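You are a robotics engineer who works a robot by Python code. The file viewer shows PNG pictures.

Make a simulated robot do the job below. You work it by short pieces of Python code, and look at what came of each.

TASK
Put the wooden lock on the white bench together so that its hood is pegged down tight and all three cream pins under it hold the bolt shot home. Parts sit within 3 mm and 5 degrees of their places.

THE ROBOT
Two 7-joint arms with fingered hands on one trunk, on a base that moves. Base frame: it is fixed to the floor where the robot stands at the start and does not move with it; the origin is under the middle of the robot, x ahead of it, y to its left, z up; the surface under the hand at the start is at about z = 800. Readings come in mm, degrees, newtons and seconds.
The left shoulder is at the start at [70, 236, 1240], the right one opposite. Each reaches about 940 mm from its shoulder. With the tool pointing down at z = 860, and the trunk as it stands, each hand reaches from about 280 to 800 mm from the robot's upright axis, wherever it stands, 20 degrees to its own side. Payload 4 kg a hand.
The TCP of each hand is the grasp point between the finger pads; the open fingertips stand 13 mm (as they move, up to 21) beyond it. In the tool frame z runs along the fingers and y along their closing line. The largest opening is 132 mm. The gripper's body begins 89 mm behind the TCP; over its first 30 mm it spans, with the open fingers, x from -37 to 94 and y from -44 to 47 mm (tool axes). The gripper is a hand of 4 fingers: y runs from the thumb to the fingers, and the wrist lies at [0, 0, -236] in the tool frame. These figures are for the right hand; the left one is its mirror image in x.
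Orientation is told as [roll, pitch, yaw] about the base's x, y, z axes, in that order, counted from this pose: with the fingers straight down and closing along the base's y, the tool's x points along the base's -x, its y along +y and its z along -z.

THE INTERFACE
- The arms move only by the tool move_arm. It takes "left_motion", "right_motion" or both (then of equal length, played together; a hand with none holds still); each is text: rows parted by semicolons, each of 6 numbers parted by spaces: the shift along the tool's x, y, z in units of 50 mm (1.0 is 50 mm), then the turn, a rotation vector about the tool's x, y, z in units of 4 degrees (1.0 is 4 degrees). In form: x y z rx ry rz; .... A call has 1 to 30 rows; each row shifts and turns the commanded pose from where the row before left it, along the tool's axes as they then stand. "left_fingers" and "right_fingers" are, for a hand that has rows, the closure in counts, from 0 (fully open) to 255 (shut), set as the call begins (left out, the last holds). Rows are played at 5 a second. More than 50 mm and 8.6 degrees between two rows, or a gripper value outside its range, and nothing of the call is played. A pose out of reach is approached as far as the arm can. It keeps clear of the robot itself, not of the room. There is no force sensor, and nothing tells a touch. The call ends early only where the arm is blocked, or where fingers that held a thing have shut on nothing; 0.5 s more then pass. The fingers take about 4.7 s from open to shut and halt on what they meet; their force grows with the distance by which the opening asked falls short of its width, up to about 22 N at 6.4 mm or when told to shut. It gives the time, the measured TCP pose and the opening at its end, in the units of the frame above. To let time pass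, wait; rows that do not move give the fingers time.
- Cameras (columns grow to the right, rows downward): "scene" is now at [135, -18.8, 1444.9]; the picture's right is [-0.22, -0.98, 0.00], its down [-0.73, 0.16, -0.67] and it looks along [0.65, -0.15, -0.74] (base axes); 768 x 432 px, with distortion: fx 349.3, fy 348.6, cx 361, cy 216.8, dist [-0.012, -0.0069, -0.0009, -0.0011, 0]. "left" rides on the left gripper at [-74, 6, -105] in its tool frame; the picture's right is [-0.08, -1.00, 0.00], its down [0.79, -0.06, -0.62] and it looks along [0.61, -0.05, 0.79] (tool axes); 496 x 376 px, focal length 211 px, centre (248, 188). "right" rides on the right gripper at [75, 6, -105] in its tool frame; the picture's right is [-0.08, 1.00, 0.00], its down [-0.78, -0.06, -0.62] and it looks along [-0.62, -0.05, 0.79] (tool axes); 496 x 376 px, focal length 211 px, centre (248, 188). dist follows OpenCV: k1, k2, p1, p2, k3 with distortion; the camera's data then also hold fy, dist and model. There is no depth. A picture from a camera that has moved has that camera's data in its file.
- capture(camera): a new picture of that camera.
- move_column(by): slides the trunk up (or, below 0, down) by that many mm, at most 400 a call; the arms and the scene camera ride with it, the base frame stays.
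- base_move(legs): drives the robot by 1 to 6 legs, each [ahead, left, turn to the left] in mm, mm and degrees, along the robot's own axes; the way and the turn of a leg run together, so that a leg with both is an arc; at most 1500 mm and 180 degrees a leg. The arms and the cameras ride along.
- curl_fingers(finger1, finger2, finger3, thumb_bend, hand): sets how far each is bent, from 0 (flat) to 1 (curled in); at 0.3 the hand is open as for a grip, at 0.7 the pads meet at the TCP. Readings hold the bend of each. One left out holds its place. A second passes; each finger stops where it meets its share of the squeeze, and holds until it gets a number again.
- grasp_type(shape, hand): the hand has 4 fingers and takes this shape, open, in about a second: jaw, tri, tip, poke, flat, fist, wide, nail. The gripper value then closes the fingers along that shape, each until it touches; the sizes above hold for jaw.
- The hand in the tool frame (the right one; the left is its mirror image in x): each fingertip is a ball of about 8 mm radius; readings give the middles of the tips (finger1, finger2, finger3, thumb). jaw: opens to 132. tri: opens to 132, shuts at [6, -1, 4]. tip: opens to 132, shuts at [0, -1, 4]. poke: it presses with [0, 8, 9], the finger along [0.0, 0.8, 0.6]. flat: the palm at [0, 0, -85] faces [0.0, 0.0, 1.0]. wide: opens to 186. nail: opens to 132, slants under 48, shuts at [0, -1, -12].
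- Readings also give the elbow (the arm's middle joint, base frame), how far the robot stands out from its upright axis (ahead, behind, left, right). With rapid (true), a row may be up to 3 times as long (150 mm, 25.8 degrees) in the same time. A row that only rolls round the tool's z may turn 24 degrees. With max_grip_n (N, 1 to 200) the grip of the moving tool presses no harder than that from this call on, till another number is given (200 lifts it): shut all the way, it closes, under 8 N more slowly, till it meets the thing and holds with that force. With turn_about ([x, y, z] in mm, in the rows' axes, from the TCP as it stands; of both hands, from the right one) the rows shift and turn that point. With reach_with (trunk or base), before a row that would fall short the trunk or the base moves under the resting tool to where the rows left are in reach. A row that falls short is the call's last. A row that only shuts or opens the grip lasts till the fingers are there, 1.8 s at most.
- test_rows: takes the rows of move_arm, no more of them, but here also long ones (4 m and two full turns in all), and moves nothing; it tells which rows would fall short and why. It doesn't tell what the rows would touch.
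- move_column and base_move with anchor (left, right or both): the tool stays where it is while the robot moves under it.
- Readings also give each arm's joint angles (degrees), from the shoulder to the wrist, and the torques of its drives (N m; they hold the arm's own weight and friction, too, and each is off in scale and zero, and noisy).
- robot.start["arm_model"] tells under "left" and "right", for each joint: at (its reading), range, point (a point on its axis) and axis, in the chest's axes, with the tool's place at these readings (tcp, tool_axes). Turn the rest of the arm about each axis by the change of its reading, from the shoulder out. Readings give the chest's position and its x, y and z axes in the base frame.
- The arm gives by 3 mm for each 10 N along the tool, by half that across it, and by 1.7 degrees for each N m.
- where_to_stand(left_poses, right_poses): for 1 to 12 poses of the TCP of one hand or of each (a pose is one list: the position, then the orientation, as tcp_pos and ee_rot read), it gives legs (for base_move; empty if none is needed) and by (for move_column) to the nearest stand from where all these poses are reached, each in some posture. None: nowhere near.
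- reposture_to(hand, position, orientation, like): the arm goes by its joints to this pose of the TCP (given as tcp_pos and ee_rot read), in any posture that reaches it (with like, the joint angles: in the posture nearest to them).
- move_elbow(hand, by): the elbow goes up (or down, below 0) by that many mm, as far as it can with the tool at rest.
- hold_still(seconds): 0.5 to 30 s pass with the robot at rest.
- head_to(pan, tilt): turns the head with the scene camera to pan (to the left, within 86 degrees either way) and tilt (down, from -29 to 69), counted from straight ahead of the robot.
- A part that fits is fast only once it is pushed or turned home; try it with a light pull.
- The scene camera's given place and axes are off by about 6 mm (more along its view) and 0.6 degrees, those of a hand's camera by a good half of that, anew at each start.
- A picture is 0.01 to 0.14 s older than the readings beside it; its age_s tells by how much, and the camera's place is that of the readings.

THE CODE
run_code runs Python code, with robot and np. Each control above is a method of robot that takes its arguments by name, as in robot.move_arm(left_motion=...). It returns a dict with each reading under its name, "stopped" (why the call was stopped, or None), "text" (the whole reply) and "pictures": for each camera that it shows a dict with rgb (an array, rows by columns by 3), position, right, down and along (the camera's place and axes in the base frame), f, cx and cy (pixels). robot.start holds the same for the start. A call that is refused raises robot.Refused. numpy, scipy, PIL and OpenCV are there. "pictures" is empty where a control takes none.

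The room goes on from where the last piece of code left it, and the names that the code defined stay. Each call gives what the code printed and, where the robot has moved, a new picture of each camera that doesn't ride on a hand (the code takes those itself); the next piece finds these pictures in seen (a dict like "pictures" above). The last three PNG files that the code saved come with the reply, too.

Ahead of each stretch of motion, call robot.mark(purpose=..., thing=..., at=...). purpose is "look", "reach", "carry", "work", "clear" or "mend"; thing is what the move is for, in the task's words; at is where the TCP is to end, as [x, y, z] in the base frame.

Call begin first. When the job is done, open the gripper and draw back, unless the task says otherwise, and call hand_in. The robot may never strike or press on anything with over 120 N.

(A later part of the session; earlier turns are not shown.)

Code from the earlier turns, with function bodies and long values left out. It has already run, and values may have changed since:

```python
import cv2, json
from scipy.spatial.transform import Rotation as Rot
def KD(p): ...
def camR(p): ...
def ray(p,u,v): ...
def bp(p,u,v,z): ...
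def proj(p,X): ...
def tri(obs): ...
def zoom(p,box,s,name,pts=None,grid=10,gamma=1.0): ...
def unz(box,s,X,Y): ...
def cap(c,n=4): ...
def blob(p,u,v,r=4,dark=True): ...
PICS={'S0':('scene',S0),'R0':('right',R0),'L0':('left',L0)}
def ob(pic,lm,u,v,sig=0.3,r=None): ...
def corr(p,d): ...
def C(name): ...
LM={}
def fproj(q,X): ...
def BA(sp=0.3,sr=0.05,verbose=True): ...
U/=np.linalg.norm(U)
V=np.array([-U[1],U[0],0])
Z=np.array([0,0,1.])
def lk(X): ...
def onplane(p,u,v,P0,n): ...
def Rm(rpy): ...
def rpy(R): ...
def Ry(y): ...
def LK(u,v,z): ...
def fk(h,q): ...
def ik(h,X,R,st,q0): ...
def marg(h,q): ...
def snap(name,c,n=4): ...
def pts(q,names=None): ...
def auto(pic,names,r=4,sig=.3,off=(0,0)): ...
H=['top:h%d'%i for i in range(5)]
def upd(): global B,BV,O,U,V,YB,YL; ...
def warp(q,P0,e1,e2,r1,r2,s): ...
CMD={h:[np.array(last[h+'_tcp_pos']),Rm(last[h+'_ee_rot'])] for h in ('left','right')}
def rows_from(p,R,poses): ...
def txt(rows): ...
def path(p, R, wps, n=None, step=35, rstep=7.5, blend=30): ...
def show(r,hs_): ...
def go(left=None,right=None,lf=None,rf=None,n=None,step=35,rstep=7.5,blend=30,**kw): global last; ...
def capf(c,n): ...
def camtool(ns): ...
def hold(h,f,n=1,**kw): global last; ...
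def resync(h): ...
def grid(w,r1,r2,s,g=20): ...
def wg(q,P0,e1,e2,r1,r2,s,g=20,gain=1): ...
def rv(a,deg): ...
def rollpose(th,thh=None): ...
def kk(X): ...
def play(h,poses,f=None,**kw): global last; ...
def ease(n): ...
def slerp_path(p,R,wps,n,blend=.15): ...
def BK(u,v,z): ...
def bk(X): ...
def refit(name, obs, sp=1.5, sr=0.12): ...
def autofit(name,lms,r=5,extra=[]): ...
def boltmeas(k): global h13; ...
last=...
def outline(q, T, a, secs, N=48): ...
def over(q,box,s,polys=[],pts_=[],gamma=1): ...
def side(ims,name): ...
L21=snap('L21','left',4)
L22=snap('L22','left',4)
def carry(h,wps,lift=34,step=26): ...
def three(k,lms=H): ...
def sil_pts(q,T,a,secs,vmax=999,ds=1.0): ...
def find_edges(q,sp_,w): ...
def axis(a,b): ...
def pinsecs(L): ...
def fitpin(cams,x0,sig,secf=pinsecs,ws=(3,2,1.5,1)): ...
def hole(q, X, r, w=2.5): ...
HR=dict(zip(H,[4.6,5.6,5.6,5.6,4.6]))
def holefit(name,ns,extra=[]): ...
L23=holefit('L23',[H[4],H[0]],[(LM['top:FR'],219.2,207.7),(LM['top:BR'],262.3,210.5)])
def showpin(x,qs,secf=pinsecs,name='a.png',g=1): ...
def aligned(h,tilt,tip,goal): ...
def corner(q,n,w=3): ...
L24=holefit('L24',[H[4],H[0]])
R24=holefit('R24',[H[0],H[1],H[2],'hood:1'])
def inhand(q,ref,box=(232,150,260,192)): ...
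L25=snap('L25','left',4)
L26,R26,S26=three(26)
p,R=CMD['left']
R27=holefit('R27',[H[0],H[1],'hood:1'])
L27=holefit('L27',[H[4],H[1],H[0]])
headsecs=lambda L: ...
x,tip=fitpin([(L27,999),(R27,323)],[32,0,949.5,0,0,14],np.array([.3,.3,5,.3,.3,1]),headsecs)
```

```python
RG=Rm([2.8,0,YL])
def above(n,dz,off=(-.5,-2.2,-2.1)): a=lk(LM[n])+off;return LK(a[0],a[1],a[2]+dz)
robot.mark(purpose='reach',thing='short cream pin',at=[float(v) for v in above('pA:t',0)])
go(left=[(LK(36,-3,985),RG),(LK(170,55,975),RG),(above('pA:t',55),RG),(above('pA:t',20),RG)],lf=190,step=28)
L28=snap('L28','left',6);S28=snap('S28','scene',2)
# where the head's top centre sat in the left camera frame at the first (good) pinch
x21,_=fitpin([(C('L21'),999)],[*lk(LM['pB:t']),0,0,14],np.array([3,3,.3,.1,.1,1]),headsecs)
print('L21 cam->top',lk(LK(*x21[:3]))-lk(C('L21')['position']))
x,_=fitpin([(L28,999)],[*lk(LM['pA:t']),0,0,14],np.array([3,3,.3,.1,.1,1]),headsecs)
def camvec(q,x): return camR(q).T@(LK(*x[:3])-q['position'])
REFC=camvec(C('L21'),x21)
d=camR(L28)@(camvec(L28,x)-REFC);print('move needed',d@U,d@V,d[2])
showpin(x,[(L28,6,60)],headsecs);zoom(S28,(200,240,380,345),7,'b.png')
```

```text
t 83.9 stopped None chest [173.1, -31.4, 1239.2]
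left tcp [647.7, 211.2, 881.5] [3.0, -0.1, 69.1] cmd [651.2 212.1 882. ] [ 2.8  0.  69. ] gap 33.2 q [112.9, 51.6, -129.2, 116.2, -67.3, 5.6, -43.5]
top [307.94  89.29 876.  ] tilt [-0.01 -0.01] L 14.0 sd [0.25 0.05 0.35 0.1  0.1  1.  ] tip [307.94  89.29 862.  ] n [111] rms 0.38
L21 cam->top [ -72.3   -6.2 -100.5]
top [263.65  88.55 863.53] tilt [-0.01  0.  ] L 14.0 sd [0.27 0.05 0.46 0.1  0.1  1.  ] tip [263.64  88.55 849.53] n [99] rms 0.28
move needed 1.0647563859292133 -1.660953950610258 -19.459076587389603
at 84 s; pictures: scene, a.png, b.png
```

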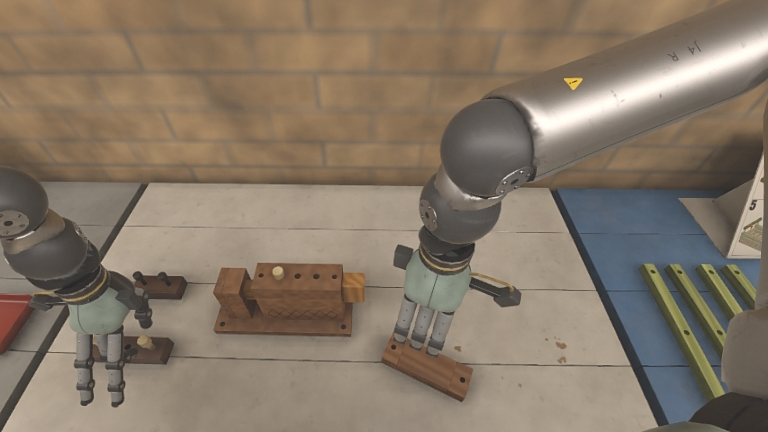

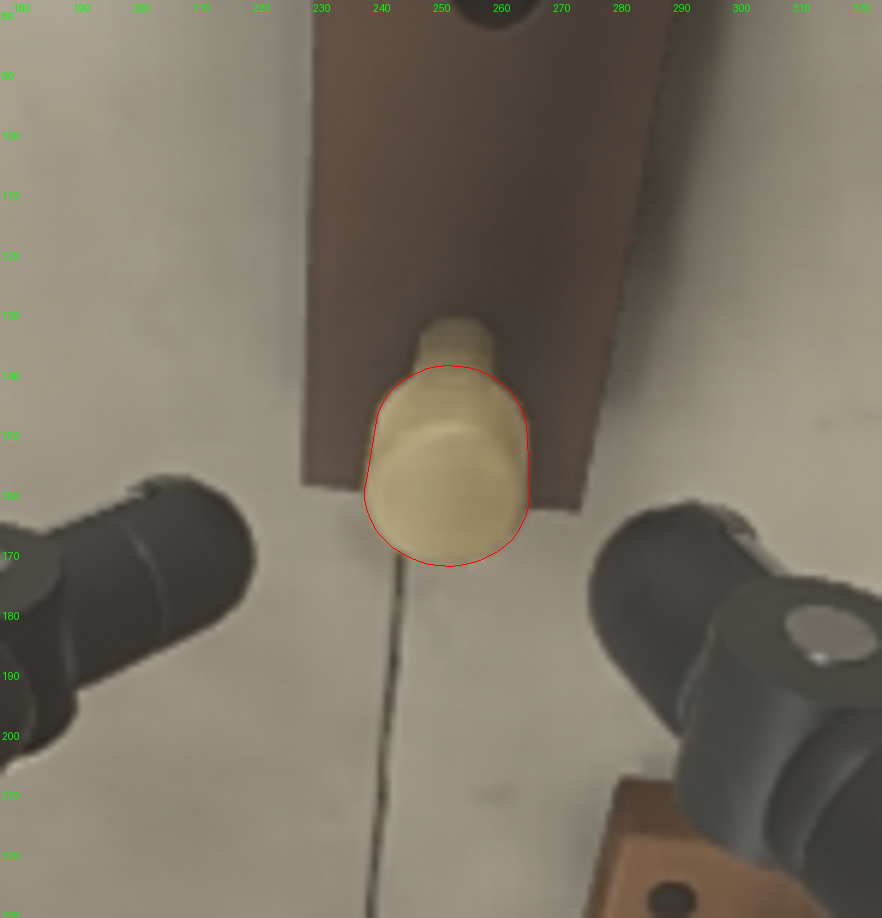

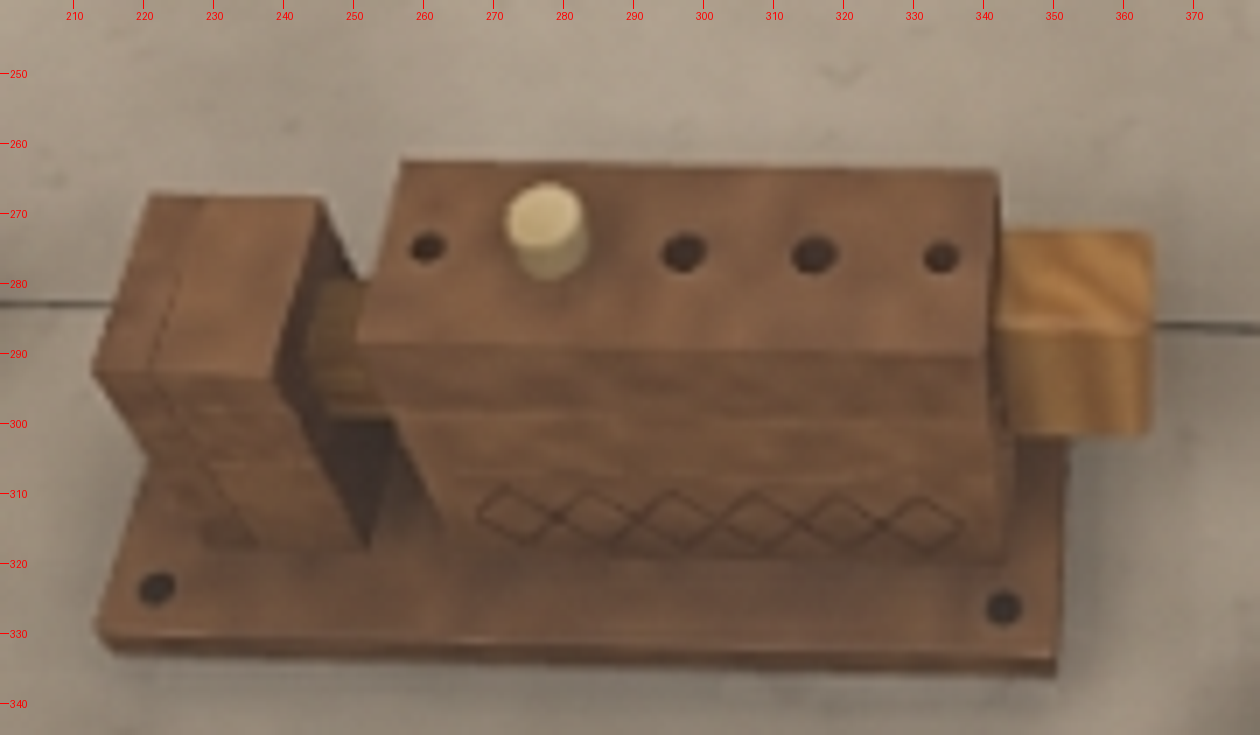

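```python
p,R=CMD['left'];go(left=[(p+.8*U-1.5*V-19.8*Z,R)],n=4)
L29=snap('L29','left',4);d=inhand(L29,L21)
if d<2.1:
    hold('left',234,max_grip_n=5)
    L30=snap('L30','left',4);inhand(L30,L29)
    robot.mark(purpose='carry',thing='short cream pin',at=[float(v) for v in LK(0,0,952)])
    carry('left',[(LK(255,85,965),RG),(LK(140,55,1018),RG),(LK(20,16,1015),RG),(LK(0,-3.5,1002),RG)])
    L31,R31,S31=three(31)
    L31=holefit('L31',[H[4]],[corner(L31,'top:FR')][:0]);R31=holefit('R31',[H[0],H[1],H[2],'hood:1'])
    x,tip=fitpin([(L31,999),(R31,323)],[0,0,1003,0,0,57],np.array([3,3,1.5,3,3,2]))
    showpin(x,[(L31,7,40),(R31,12,20)])
```

```text
t 85.0 stopped None chest [171.6, -30.8, 1239.6]
left tcp [650.9, 211.8, 863.1] [3.0, -0.1, 69.1] cmd [652.9 212.3 862.2] [ 2.8  0.  69. ] gap 33.2 q [107.8, 52.1, -126.0, 114.4, -67.9, 3.0, -44.9]
shift in hand [ 0.2 -2.2] 0.69
at 85 s; pictures: scene
```

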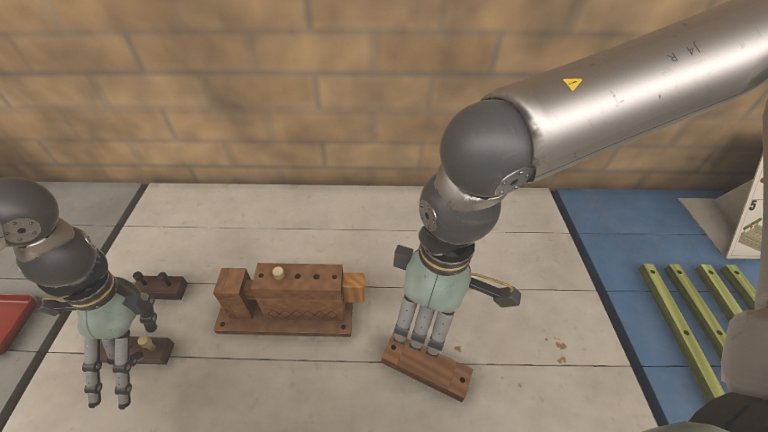

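```python
x,_=fitpin([(L29,999)],[*lk(LM['pA:t']),0,0,14],np.array([3,3,.3,.1,.1,1]),headsecs)
d=camR(L29)@(camvec(L29,x)-REFC);print('move needed',d@U,d@V,d[2])
side([over(L21,(190,110,310,220),6),over(L29,(190,110,310,220),6)],'a.png')
```

```text
top [262.04  88.93 861.87] tilt [-0.01  0.01] L 14.0 sd [0.27 0.05 0.41 0.1  0.1  1.  ] tip [262.03  88.93 847.87] n [109] rms 0.48
move needed -0.3273539923431016 -0.22776598667281536 -1.7570447083370402
at 85 s; pictures: a.png
```

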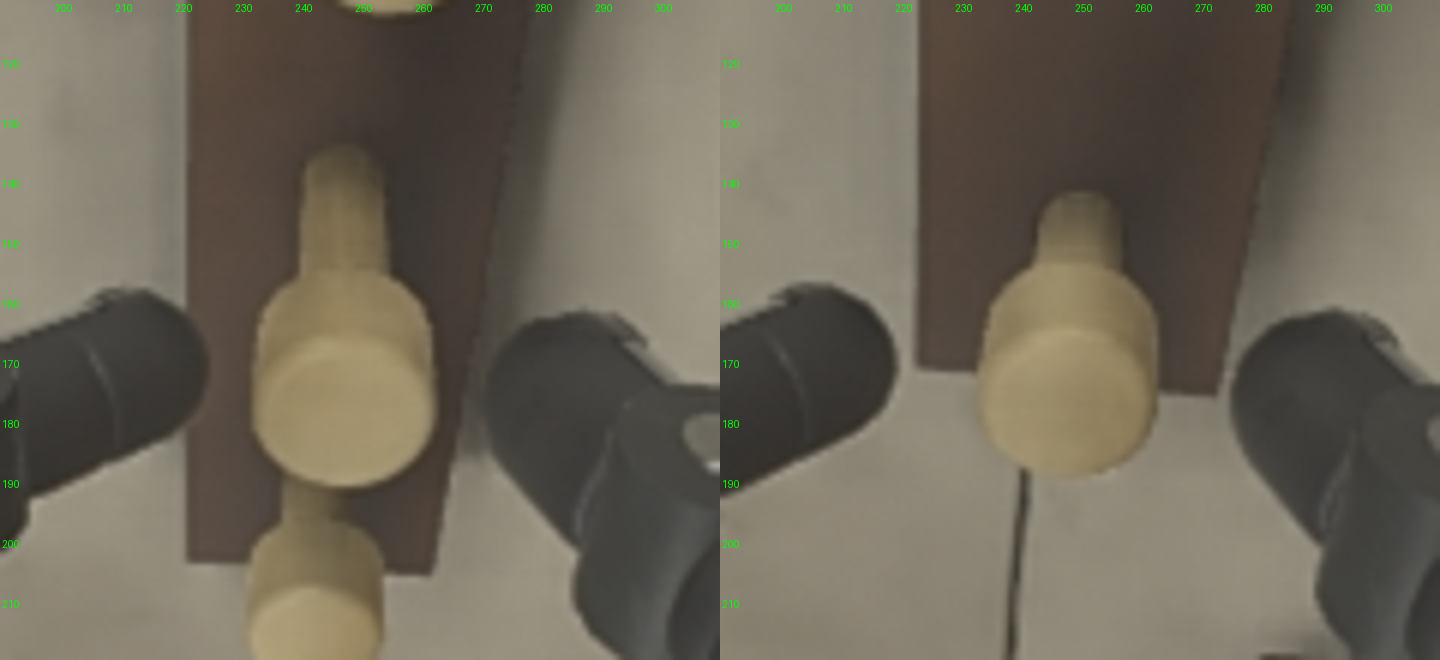

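```python
p,R=CMD['left'];q_=(p+.3*U-1*Z,R);play('left',[q_]*5,234,max_grip_n=5)
L30=snap('L30','left',4);inhand(L30,L22)
if 14<last['left_finger_gap']<18.5:
    robot.mark(purpose='carry',thing='short cream pin',at=[float(v) for v in LK(0,0,952)])
    carry('left',[(LK(255,85,965),RG),(LK(140,55,1018),RG),(LK(20,16,1015),RG),(LK(0,-3.5,1002),RG)])
    L31,R31,S31=three(31)
    L31=holefit('L31',[H[4]]);R31=holefit('R31',[H[0],H[1],H[2],'hood:1'])
    x,tip=fitpin([(L31,999),(R31,323)],[0,0,1003,0,0,57],np.array([3,3,1.5,3,3,2]))
    showpin(x,[(L31,6,55),(R31,12,20)])
```

```text
t 86.5 stopped None chest [171.5, -30.7, 1239.6]
left tcp [651.2, 212.4, 861.8] [3.0, -0.1, 69.1] cmd [653.  212.6 861.2] [ 2.8  0.  69. ] gap 14.4 q [107.6, 52.1, -126.1, 114.4, -67.7, 2.8, -45.0]
[[-23.7, 91.3, -3.4], [0.2, 14.7, 5.3], [23.2, 91.4, -2.4], [-0.3, -16.1, 3.2]]
shift in hand [-1.5 -2.2] 0.64
t 91.8 stopped None chest [171.7, -31.0, 1239.0]
left tcp [639.7, -68.0, 1001.3] [2.8, 0.3, 69.2] cmd [ 642.2  -66.8 1002. ] [ 2.8  0.  69. ] gap 14.4 q [118.5, 12.1, -112.1, 103.3, -68.7, 26.0, -13.8]
[[-23.1, 81.7, 1.6], [0.2, 14.7, 5.3], [23.5, 81.7, 1.8], [-0.3, -16.1, 3.2]]
radii [4.34]
L31 refit [-0.66, -0.62, -0.39, 0.01, -0.01, -0.01] rms 0.02
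radii [4.03, 5.12, 4.98, 4.25]
R31 refit [-0.04, -0.81, -0.26, 0.03, 0.0, 0.01] rms 0.06
top [  -3.62    0.07 1000.33] tilt [ 4.74 -2.04] L 54.9 sd [0.39 0.06 0.43 0.63 0.11 0.64] tip [  0.91  -1.88 945.66] n [173, 37] rms 0.28
at 92 s; pictures: scene, a.png
```

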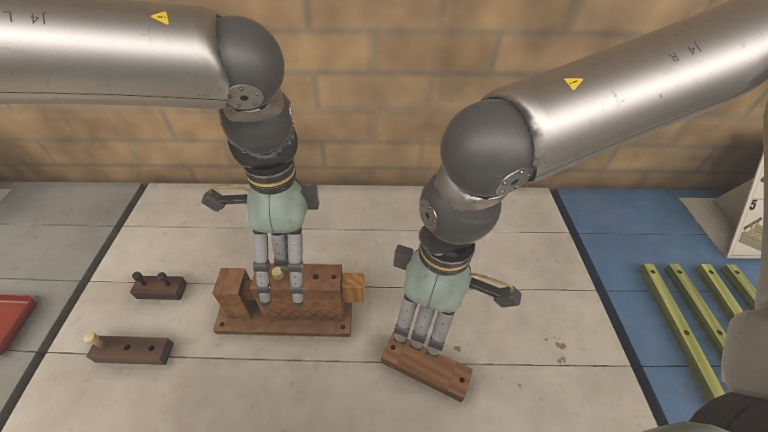

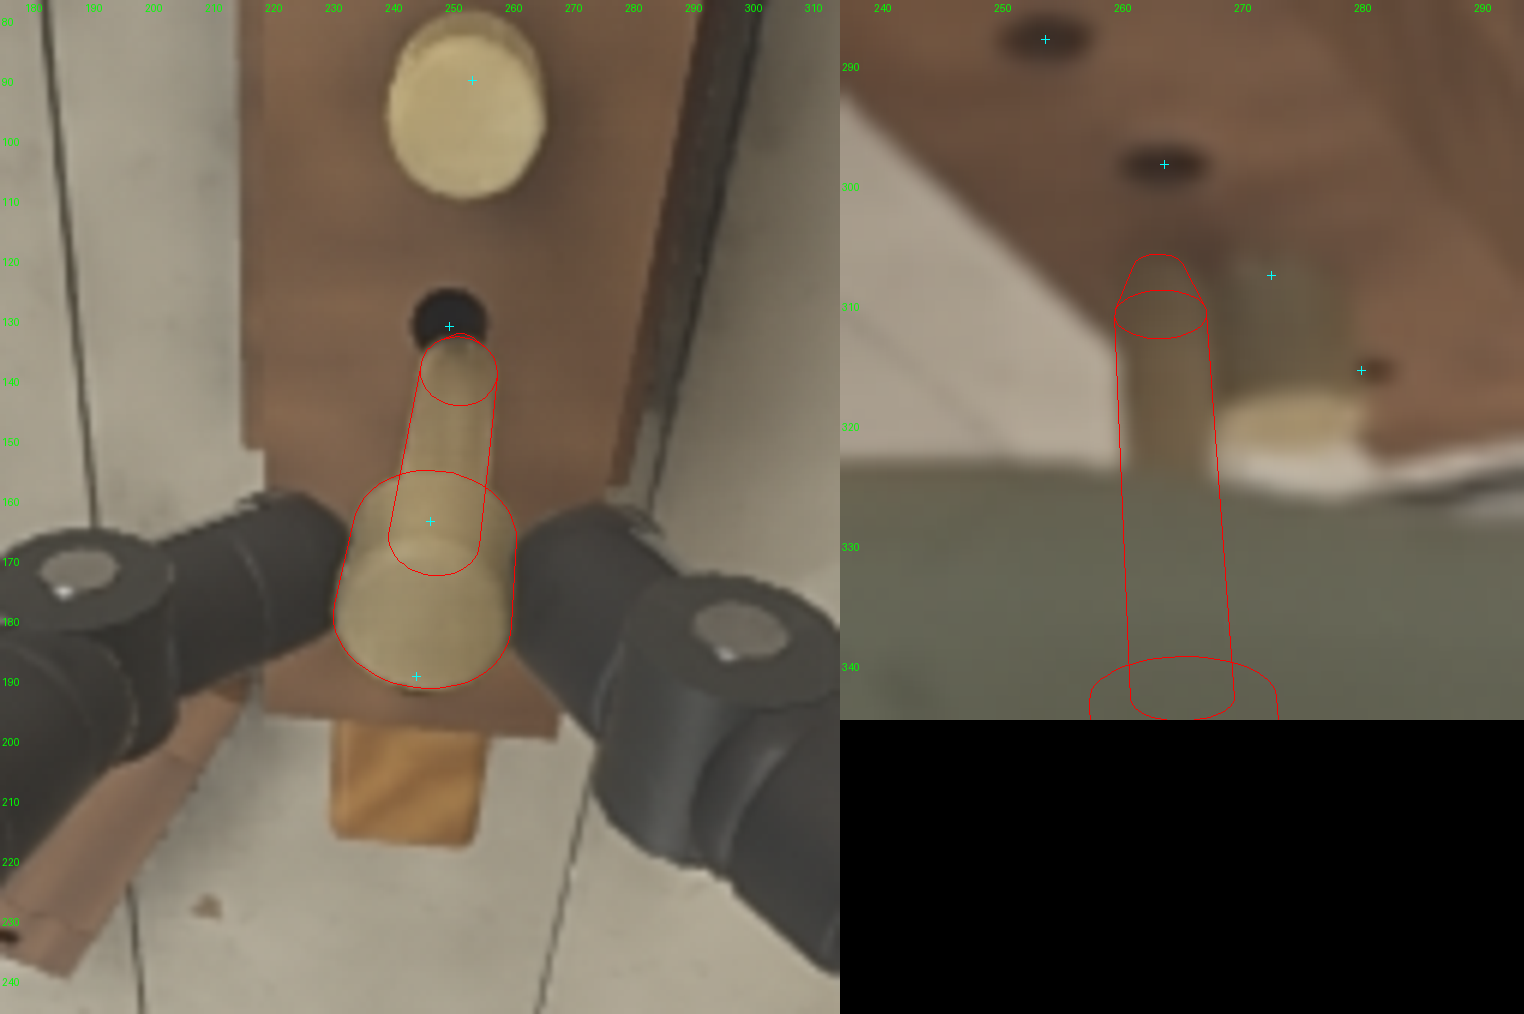

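```python
L31=holefit('L31',[H[4]],[(LM['top:FR'],218.3,195.3),(LM['top:BR'],267.5,199.6),(LM[H[2]],249.4,130.2)])
print(lk(L31['position']),lk(C('L24')['position']))
xa,_=fitpin([(C('L24'),999)],[32,1,1008.5,0,0,71.5],np.array([3,3,.1,3,3,.1]))
vB=camvec(C('L24'),xa);print('dist',np.linalg.norm(vB))
z0=(L31['position']+camR(L31)@vB)[2];print(z0)
x,tip=fitpin([(L31,999)],[-2,0,z0,0,0,57.8],np.array([3,3,.1,3,3,.1]))
x,tip=fitpin([(L31,999),(R31,323)],[-2,0,z0,0,0,57.8],np.array([3,3,.1,3,3,.1]))
showpin(x,[(L31,7,20),(R31,12,14),(C('S31'),10,12)],g=.7)
side([over(L29,(215,125,280,200),7),over(L30,(215,125,280,200),7),over(L31,(215,125,280,200),7)],'b.png')
```

```text
radii [4.34]
L31 refit [-0.68, -0.06, -0.99, 0.01, 0.02, -0.03] rms 0.31
[  72.2    0.3 1103.5] [ 106.7    0.6 1107.4]
top [  31.91    1.11 1008.46] tilt [ 0.34 -0.23] L 71.5 sd [0.12 0.05 0.11 0.14 0.08 0.1 ] tip [ 32.33   0.82 936.96] n [189] rms 0.19
dist 123.9937869990255
1003.1732762473315
top [  -1.93   -0.04 1002.97] tilt [ 1.96 -1.95] L 57.8 sd [0.23 0.06 0.26 0.21 0.11 0.1 ] tip [  0.05  -2.01 945.23] n [177] rms 0.31
top [  -1.85   -0.05 1003.08] tilt [ 1.99 -1.9 ] L 57.8 sd [0.15 0.06 0.15 0.19 0.11 0.1 ] tip [  0.15  -1.96 945.36] n [177, 36] rms 0.30
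at 92 s; pictures: a.png, b.png
```

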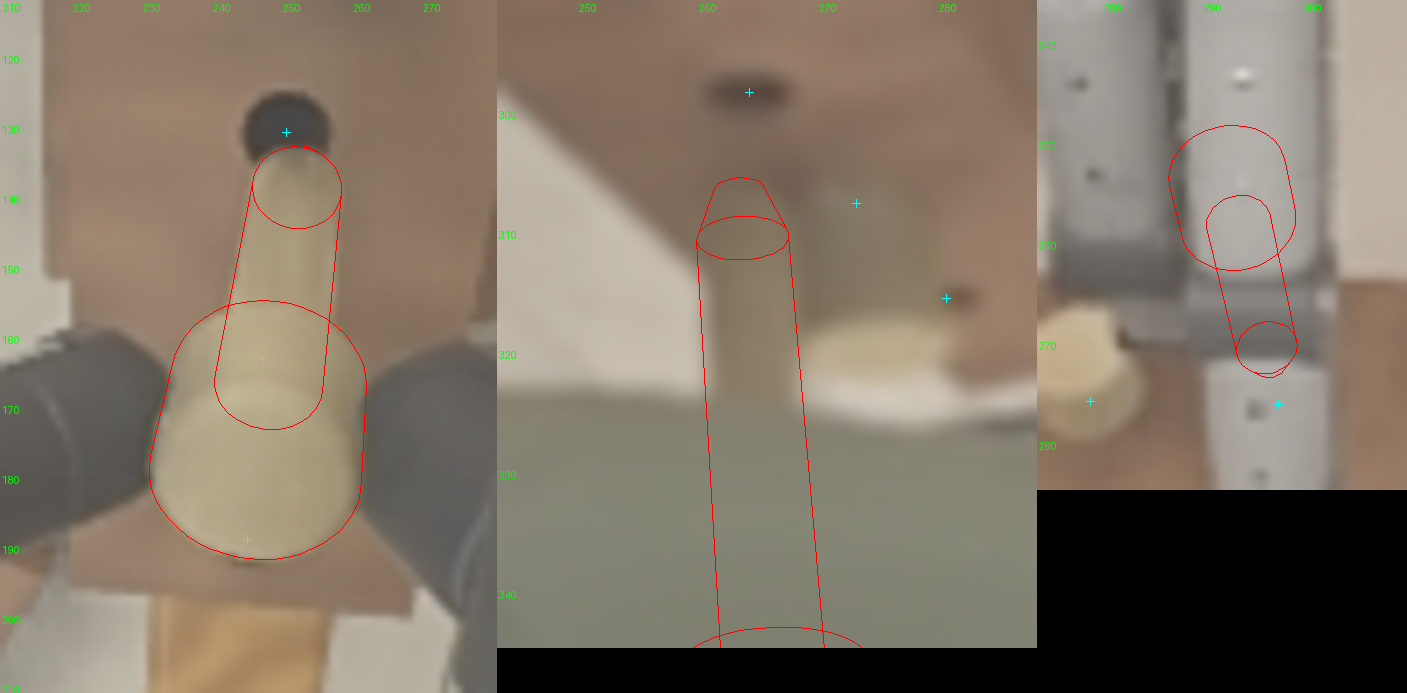

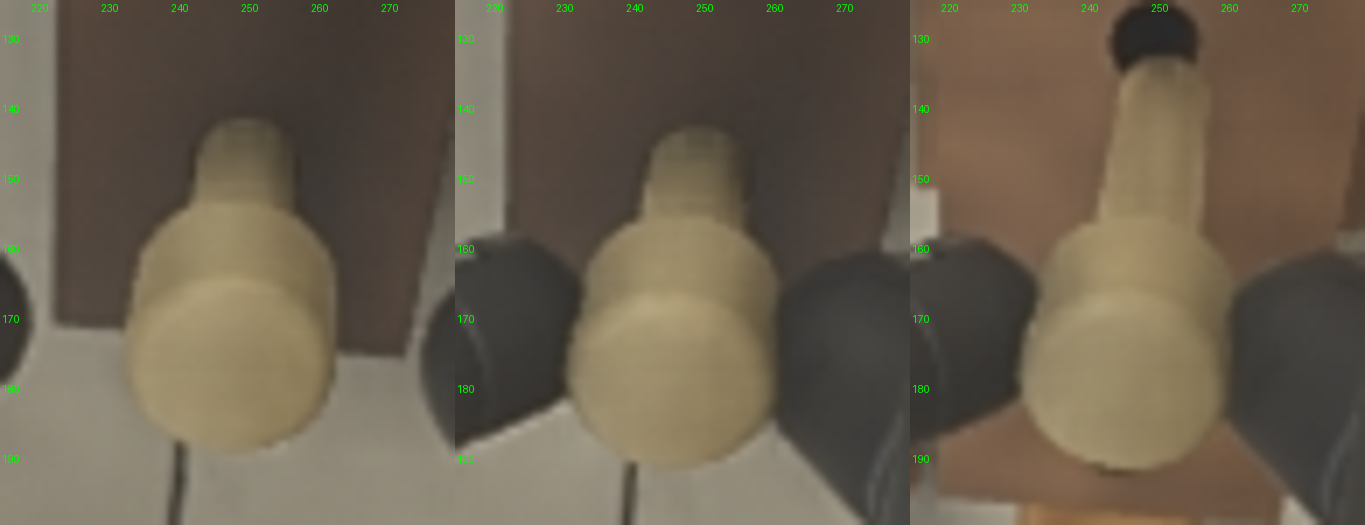

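```python
go(left=[aligned('left',(1.5,-1.9),tip,(0,-.3,938))],n=3)
L32,R32,S32=three(32)
def edgefit(name,ns):
    # refit a left-camera picture on holes and on the long edges and right end of the housing top
    q=C(name);c,p=PICS[name];o=[(LM[n],hole(q,LM[n],HR[n])[0]) for n in ns]
    return refit(name,[(X,*uv) for X,uv in o]+[corner(q,'top:FR'),corner(q,'top:BR')])
L32=edgefit('L32',[H[4]]);R32=holefit('R32',[H[0],H[1],'hood:1'])
z0=(L32['position']+camR(L32)@vB)[2]
x,tip=fitpin([(L32,999),(R32,323)],[0,0,z0,0,0,57.8],np.array([3,3,.1,3,3,.1]))
showpin(x,[(L32,8,20),(R32,12,14)],g=.7)
```

```text
t 92.7 stopped None chest [171.9, -31.0, 1239.0]
left tcp [640.3, -65.7, 994.1] [4.7, 1.5, 69.2] cmd [642.9 -65.6 994.5] [ 4.7  1.5 69.1] gap 14.4 q [117.2, 12.5, -112.6, 102.0, -68.3, 27.2, -15.5]
L32 refit [0.16, -0.02, -0.29, 0.0, -0.02, 0.03] rms 0.05
radii [3.96, 5.13, 4.25]
R32 refit [0.1, -0.7, -0.36, 0.02, 0.01, 0.01] rms 0.05
top [ -0.13   0.54 994.72] tilt [ 1.18 -0.1 ] L 57.9 sd [0.29 0.06 0.34 0.24 0.11 0.13] tip [  1.06   0.44 936.86] n [176, 51] rms 0.51
at 93 s; pictures: scene, a.png
```

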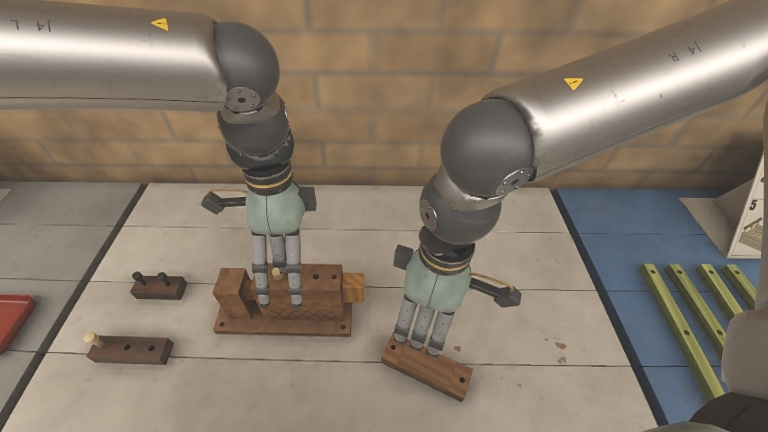

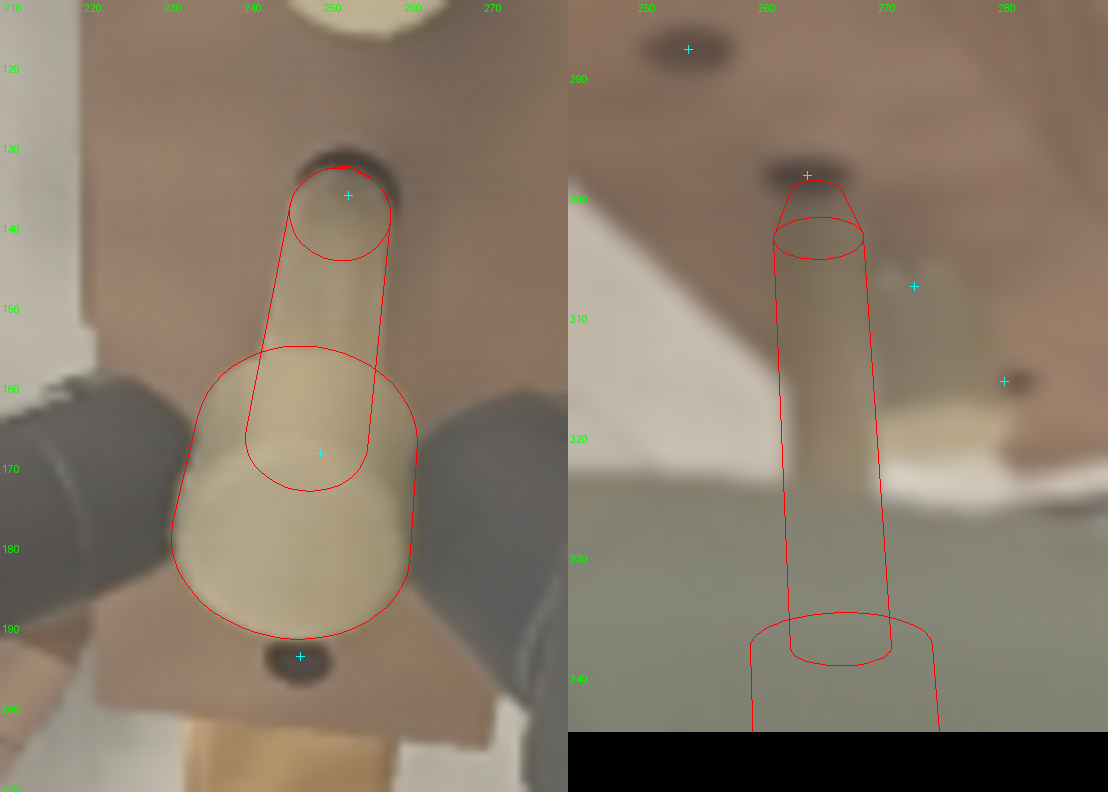

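```python
p,R=CMD['left'];play('left',[(p-.3*V-.6*U-dz*Z,R) for dz in (1,3,6,10,14,18)])
L33=snap('L33','left',4)
if inhand(L33,L32)<1.6:
    p,R=CMD['left'];go(left=[(p-21.5*Z+.4*U+.2*V,R)],n=6)
    L34=snap('L34','left',4)
    if inhand(L34,L32)<2.1:
        robot.mark(purpose='clear',thing='short cream pin',at=[float(v) for v in CMD['left'][0]])
        hold('left',190)
L35,R35,S35=three(35);R35=holefit('R35',[H[0],H[1],'hood:1']);L35=edgefit('L35',[H[4],H[0]])
x,tip=fitpin([(L35,999),(R35,323)],[0,0,951,0,0,14],np.array([.3,.3,5,.3,.3,1]),headsecs)
showpin(x,[(L35,8,30),(R35,12,20)],headsecs,g=.7)
```

```text
t 94.3 stopped None chest [171.9, -31.1, 1239.0]
left tcp [640.4, -66.7, 976.9] [4.5, 1.5, 69.1] cmd [643.  -66.3 976.5] [ 4.7  1.5 69.1] gap 14.4 q [115.2, 12.1, -113.5, 101.7, -67.3, 25.2, -15.4]
[[-23.1, 81.7, 1.6], [0.2, 14.7, 5.3], [23.5, 81.7, 1.8], [-0.3, -16.1, 3.2]]
shift in hand [0. 0.] 0.97
t 95.8 stopped None chest [171.8, -31.4, 1239.0]
left tcp [639.3, -66.1, 956.4] [4.5, 1.5, 69.1] cmd [642.9 -65.9 955. ] [ 4.7  1.5 69.1] gap 14.4 q [113.1, 12.0, -114.5, 101.7, -66.3, 22.9, -15.3]
shift in hand [0.8 1. ] 0.82
t 97.3 stopped None chest [171.8, -31.1, 1239.0]
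left tcp [641.2, -65.7, 954.0] [4.5, 1.5, 69.1] cmd [642.9 -65.9 955. ] [ 4.7  1.5 69.1] gap 33.4 q [113.1, 12.0, -114.5, 101.7, -66.3, 22.9, -15.3]
[[-23.0, 102.3, -11.2], [0.8, 25.4, 4.8], [23.1, 102.4, -10.9], [-0.1, -26.3, 3.9]]
radii [3.97, 5.15, 4.26]
R35 refit [0.07, -0.79, -0.33, 0.02, 0.01, 0.01] rms 0.05
L35 refit [-0.44, 0.53, -1.6, -0.03, -0.05, 0.13] rms 0.45
top [ -0.16   0.36 951.77] tilt [-2.56  0.12] L 14.0 sd [0.21 0.06 0.13 1.19 0.29 1.  ] tip [ -0.79   0.39 937.79] n [103, 53] rms 0.51
at 97 s; pictures: scene, a.png
```

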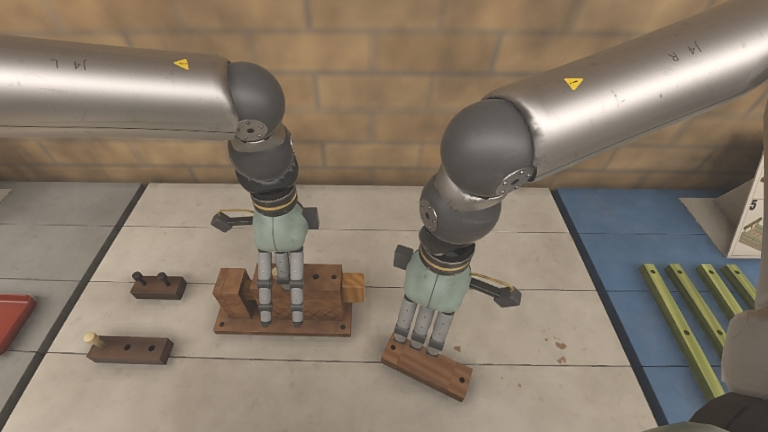

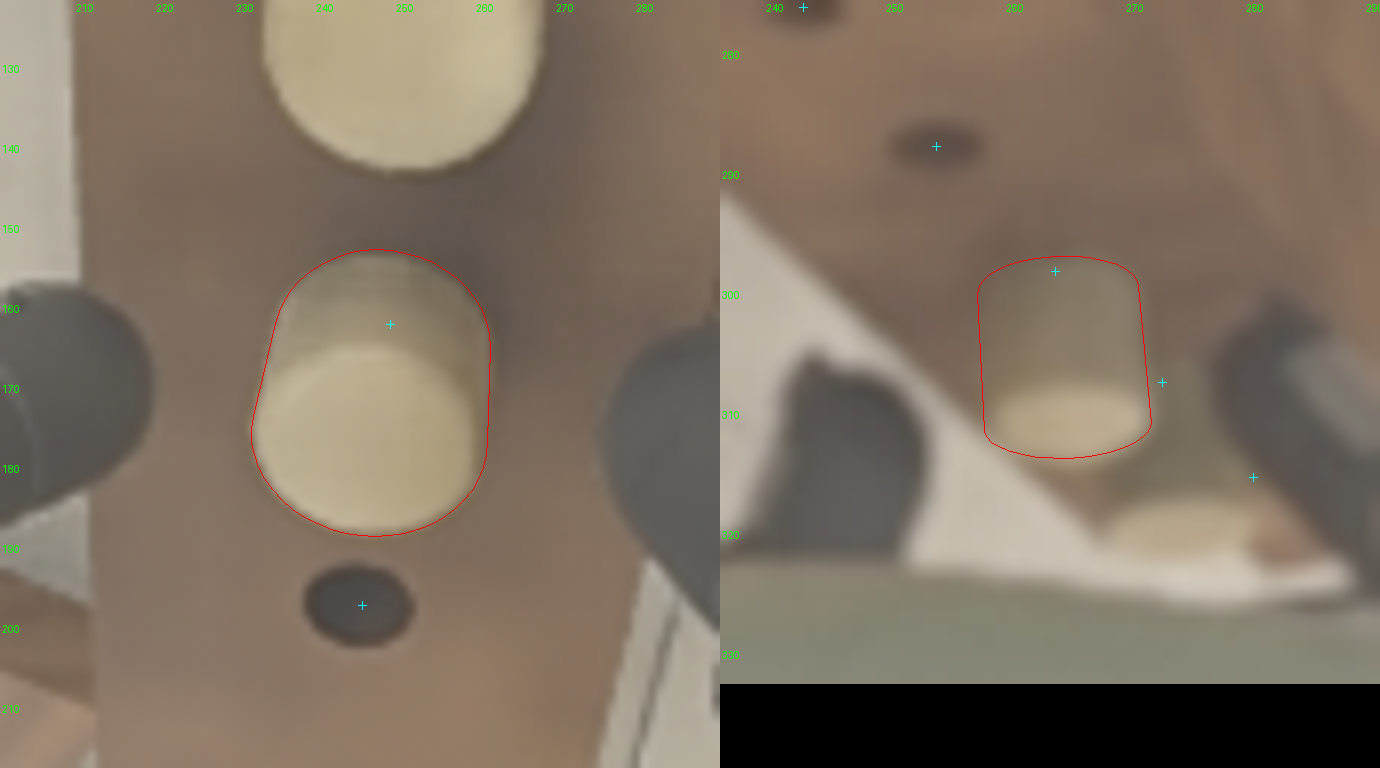

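```python
OFF=(.3,-3.5,-2.6)
robot.mark(purpose='reach',thing='medium cream pin',at=[float(v) for v in above('pC:t',0,OFF)])
go(left=[(LK(4,-3,992),RG),(LK(210,55,980),RG),(above('pC:t',55,OFF),RG),(above('pC:t',20,OFF),RG)],step=30)
L36=snap('L36','left',6);S36=snap('S36','scene',2)
x,_=fitpin([(L36,999)],[*lk(LM['pC:t']),0,0,14],np.array([3,3,.3,.1,.1,1]),headsecs)
d=camR(L36)@(camvec(L36,x)-REFC);print('move needed',d@U,d@V,d[2])
showpin(x,[(L36,5,70)],headsecs)
```

```text
t 101.8 stopped None chest [171.9, -30.8, 1238.6]
left tcp [683.0, 296.4, 888.7] [3.0, 0.1, 69.0] cmd [685.1 296.1 888.6] [ 2.8  0.  69. ] gap 33.5 q [115.1, 59.2, -131.3, 106.2, -70.6, 8.1, -60.7]
top [352.64  89.39 868.76] tilt [-0.01 -0.01] L 14.0 sd [0.29 0.05 0.48 0.1  0.1  1.  ] tip [352.64  89.38 854.76] n [98] rms 0.45
move needed -0.9700802785925615 0.9465325531646337 -19.714522459895196
at 102 s; pictures: scene, a.png
```

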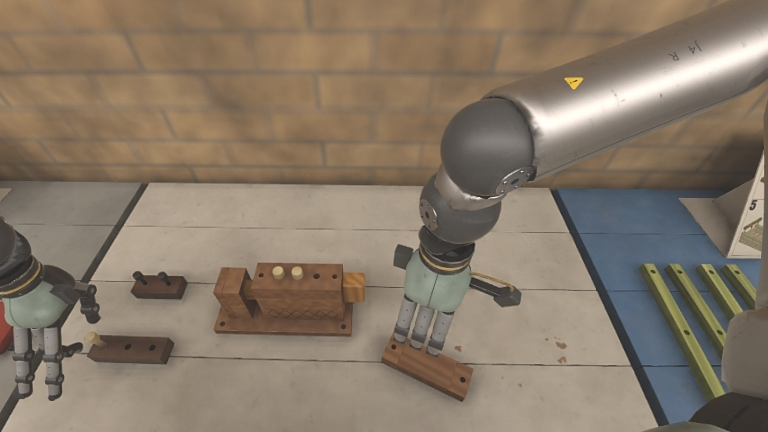

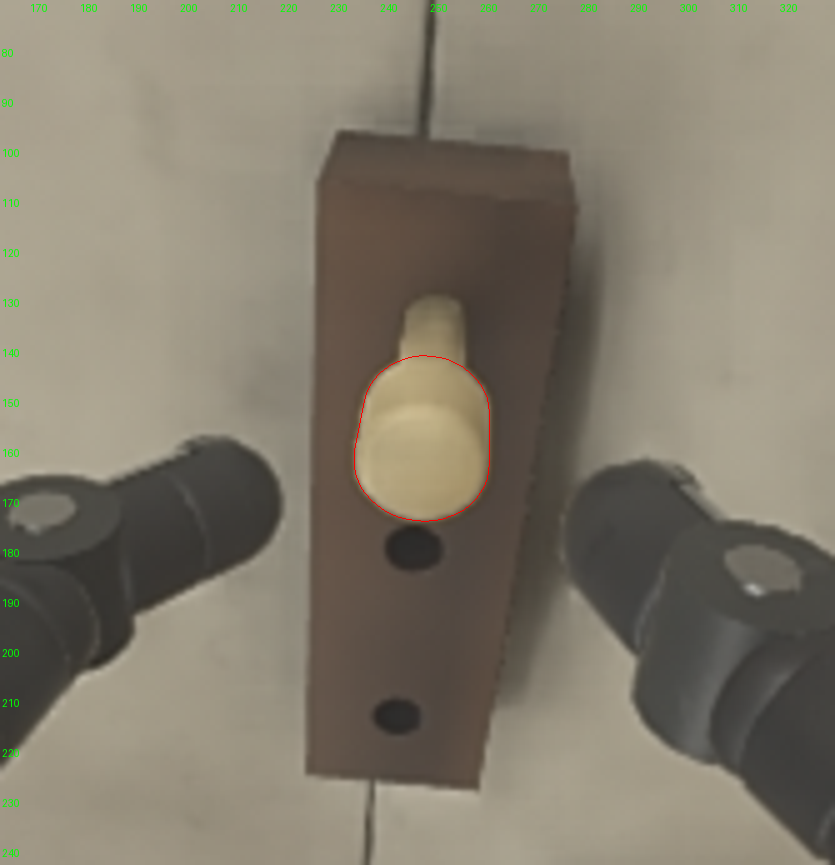

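```python
p,R=CMD['left'];go(left=[(p-.6*U+1.2*V-19.8*Z,R)],n=4,lf=200)
hold('left',234,max_grip_n=5)
L37=snap('L37','left',4)
if 14<last['left_finger_gap']<18.5:
    robot.mark(purpose='carry',thing='medium cream pin',at=[float(v) for v in LK(-32,0,954)])
    RG2=Rm([4.2,1.2,YL])
    carry('left',[(LK(335,85,965),RG),(LK(150,55,1024),RG),(LK(-8,16,1022),RG2),(LK(-30.7,-3.8,1008),RG2)],step=28)
    L38,R38,S38=three(38)
    L38=edgefit('L38',[H[4]]);R38=holefit('R38',[H[0],H[1],'hood:1'])
    z0=(L38['position']+camR(L38)@vB)[2]
    x,tip=fitpin([(L38,999),(R38,323)],[-32,0,z0,0,0,64.7],np.array([3,3,.1,3,3,.1]))
    showpin(x,[(L38,7,25),(R38,12,14),(S38,10,12)],g=.7)
```

```text
t 103.1 stopped None chest [171.9, -30.7, 1238.8]
left tcp [680.9, 296.3, 867.8] [3.0, 0.1, 69.0] cmd [683.8 296.  868.8] [ 2.8  0.  69. ] gap 28.7 q [111.2, 59.5, -129.7, 105.4, -69.3, 6.0, -61.1]
t 104.4 stopped None chest [171.8, -30.7, 1238.7]
left tcp [680.9, 296.3, 868.0] [3.0, 0.1, 69.0] cmd [683.8 296.  868.8] [ 2.8  0.  69. ] gap 15.0 q [111.2, 59.5, -129.7, 105.4, -69.3, 6.0, -61.1]
[[-22.2, 94.2, -4.7], [-0.7, 13.9, 5.1], [22.9, 94.1, -4.8], [0.4, -17.6, 3.1]]
t 110.4 stopped None chest [172.2, -31.9, 1238.6]
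left tcp [629.3, -96.9, 1008.2] [4.3, 1.3, 68.9] cmd [ 631.5  -95.6 1008. ] [ 4.2  1.2 69. ] gap 15.1 q [118.2, 8.3, -110.6, 100.0, -68.7, 28.9, -12.7]
[[-22.8, 82.0, 1.8], [-0.7, 13.9, 5.1], [23.6, 82.9, 0.4], [-0.2, -17.3, 2.9]]
Traceback (most recent call last):
  File "code61", line 10, in <module>
    L38=edgefit('L38',[H[4]]);R38=holefit('R38',[H[0],H[1],'hood:1'])
  File "code58", line 6, in edgefit
    q=C(name);c,p=PICS[name];o=[(LM[n],hole(q,LM[n],HR[n])[0]) for n in ns]
                                       ~~~~^^^^^^^^^^^^^^^
  File "code49", line 47, in hole
    e=find_edges(q,sil_pts(q,X,-Z,[(0,r,0,r)],ds=.7),w_);P_=np.array([bp(q,*p,X[2]) for i,p,wt in e])[:,:2]
                                                            ~~~~~~~~~~~~~~~~~~~~~~~~~~~~~~~~~~~~~~~~~^^^^^^
IndexError: too many indices for array: array is 1-dimensional, but 2 were indexed
at 110 s; pictures: scene
```

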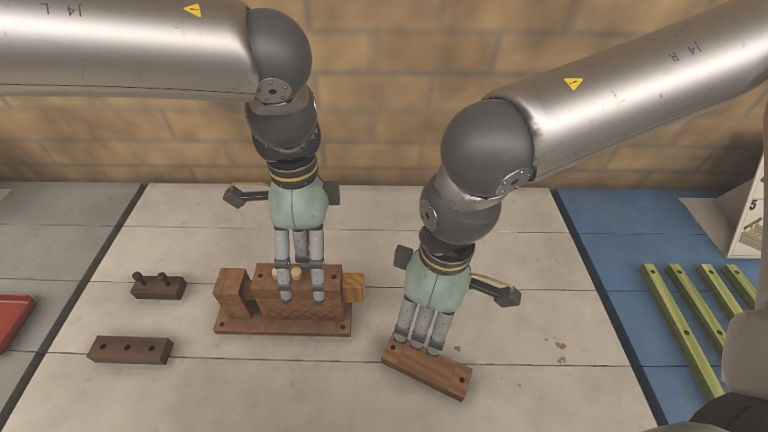

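```python
R38=holefit('R38',[H[0],H[1],'hood:1'])
L38=edgefit('L38',[])
z0=(L38['position']+camR(L38)@vB)[2]
x,tip=fitpin([(L38,999),(R38,323)],[-32,0,z0,0,0,64.7],np.array([3,3,.1,3,3,.1]))
showpin(x,[(L38,8,25),(R38,12,14)],g=.7)
```

```text
radii [4.01, 5.1, 4.25]
R38 refit [-0.1, -0.81, -0.31, 0.02, 0.0, 0.02] rms 0.06
L38 refit [-0.0, 0.0, 0.0, -0.0, -0.0, 0.0] rms 0.00
top [ -33.13   -1.97 1009.62] tilt [1.53 0.23] L 64.7 sd [0.25 0.05 0.32 0.21 0.09 0.11] tip [-31.4   -1.7  944.99] n [180, 59] rms 0.49
at 110 s; pictures: a.png
```

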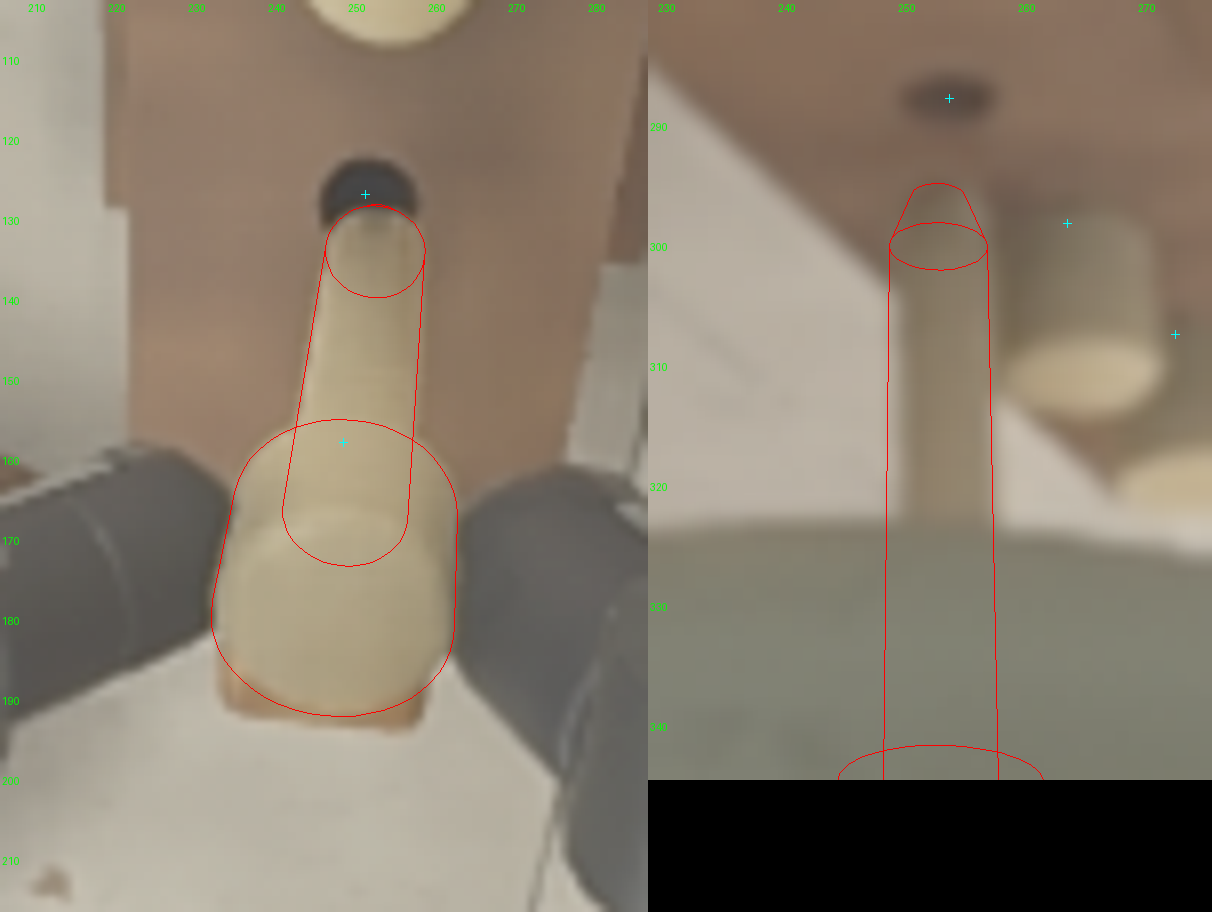

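```python
L38=refit('L38',[(LM[H[1]],251.5,127.9)])
z0=(L38['position']+camR(L38)@vB)[2]
x,tip=fitpin([(L38,999),(R38,323)],[-32,0,z0,0,0,64.7],np.array([3,3,.3,3,3,.1]))
go(left=[aligned('left',(.6,.2),tip,(-31.6,-.2,938))],n=3)
L39,R39,S39=three(39);R39=holefit('R39',[H[0],'hood:1'])
side([over(L39,(225,110,280,200),9),over(C('L32'),(225,114,280,204),9),over(R39,(235,275,275,330),12,[],pts(R39,H),.7)],'a.png')
```

```text
L38 refit [-0.22, -0.77, -0.21, 0.02, -0.0, -0.0] rms 0.02
top [ -32.02   -1.67 1010.88] tilt [1.71 0.12] L 64.7 sd [0.27 0.06 0.29 0.21 0.09 0.1 ] tip [-30.09  -1.53 946.2 ] n [180, 59] rms 0.43
t 111.5 stopped None chest [172.3, -32.1, 1238.6]
left tcp [627.4, -96.3, 998.5] [4.4, 1.7, 69.0] cmd [629.8 -95.8 999.8] [ 4.   1.8 69. ] gap 15.1 q [117.1, 8.6, -110.8, 100.5, -68.0, 27.8, -12.4]
radii [3.99, 4.26]
R39 refit [0.14, -0.66, -0.37, 0.02, 0.01, 0.02] rms 0.05
at 112 s; pictures: scene, a.png
```

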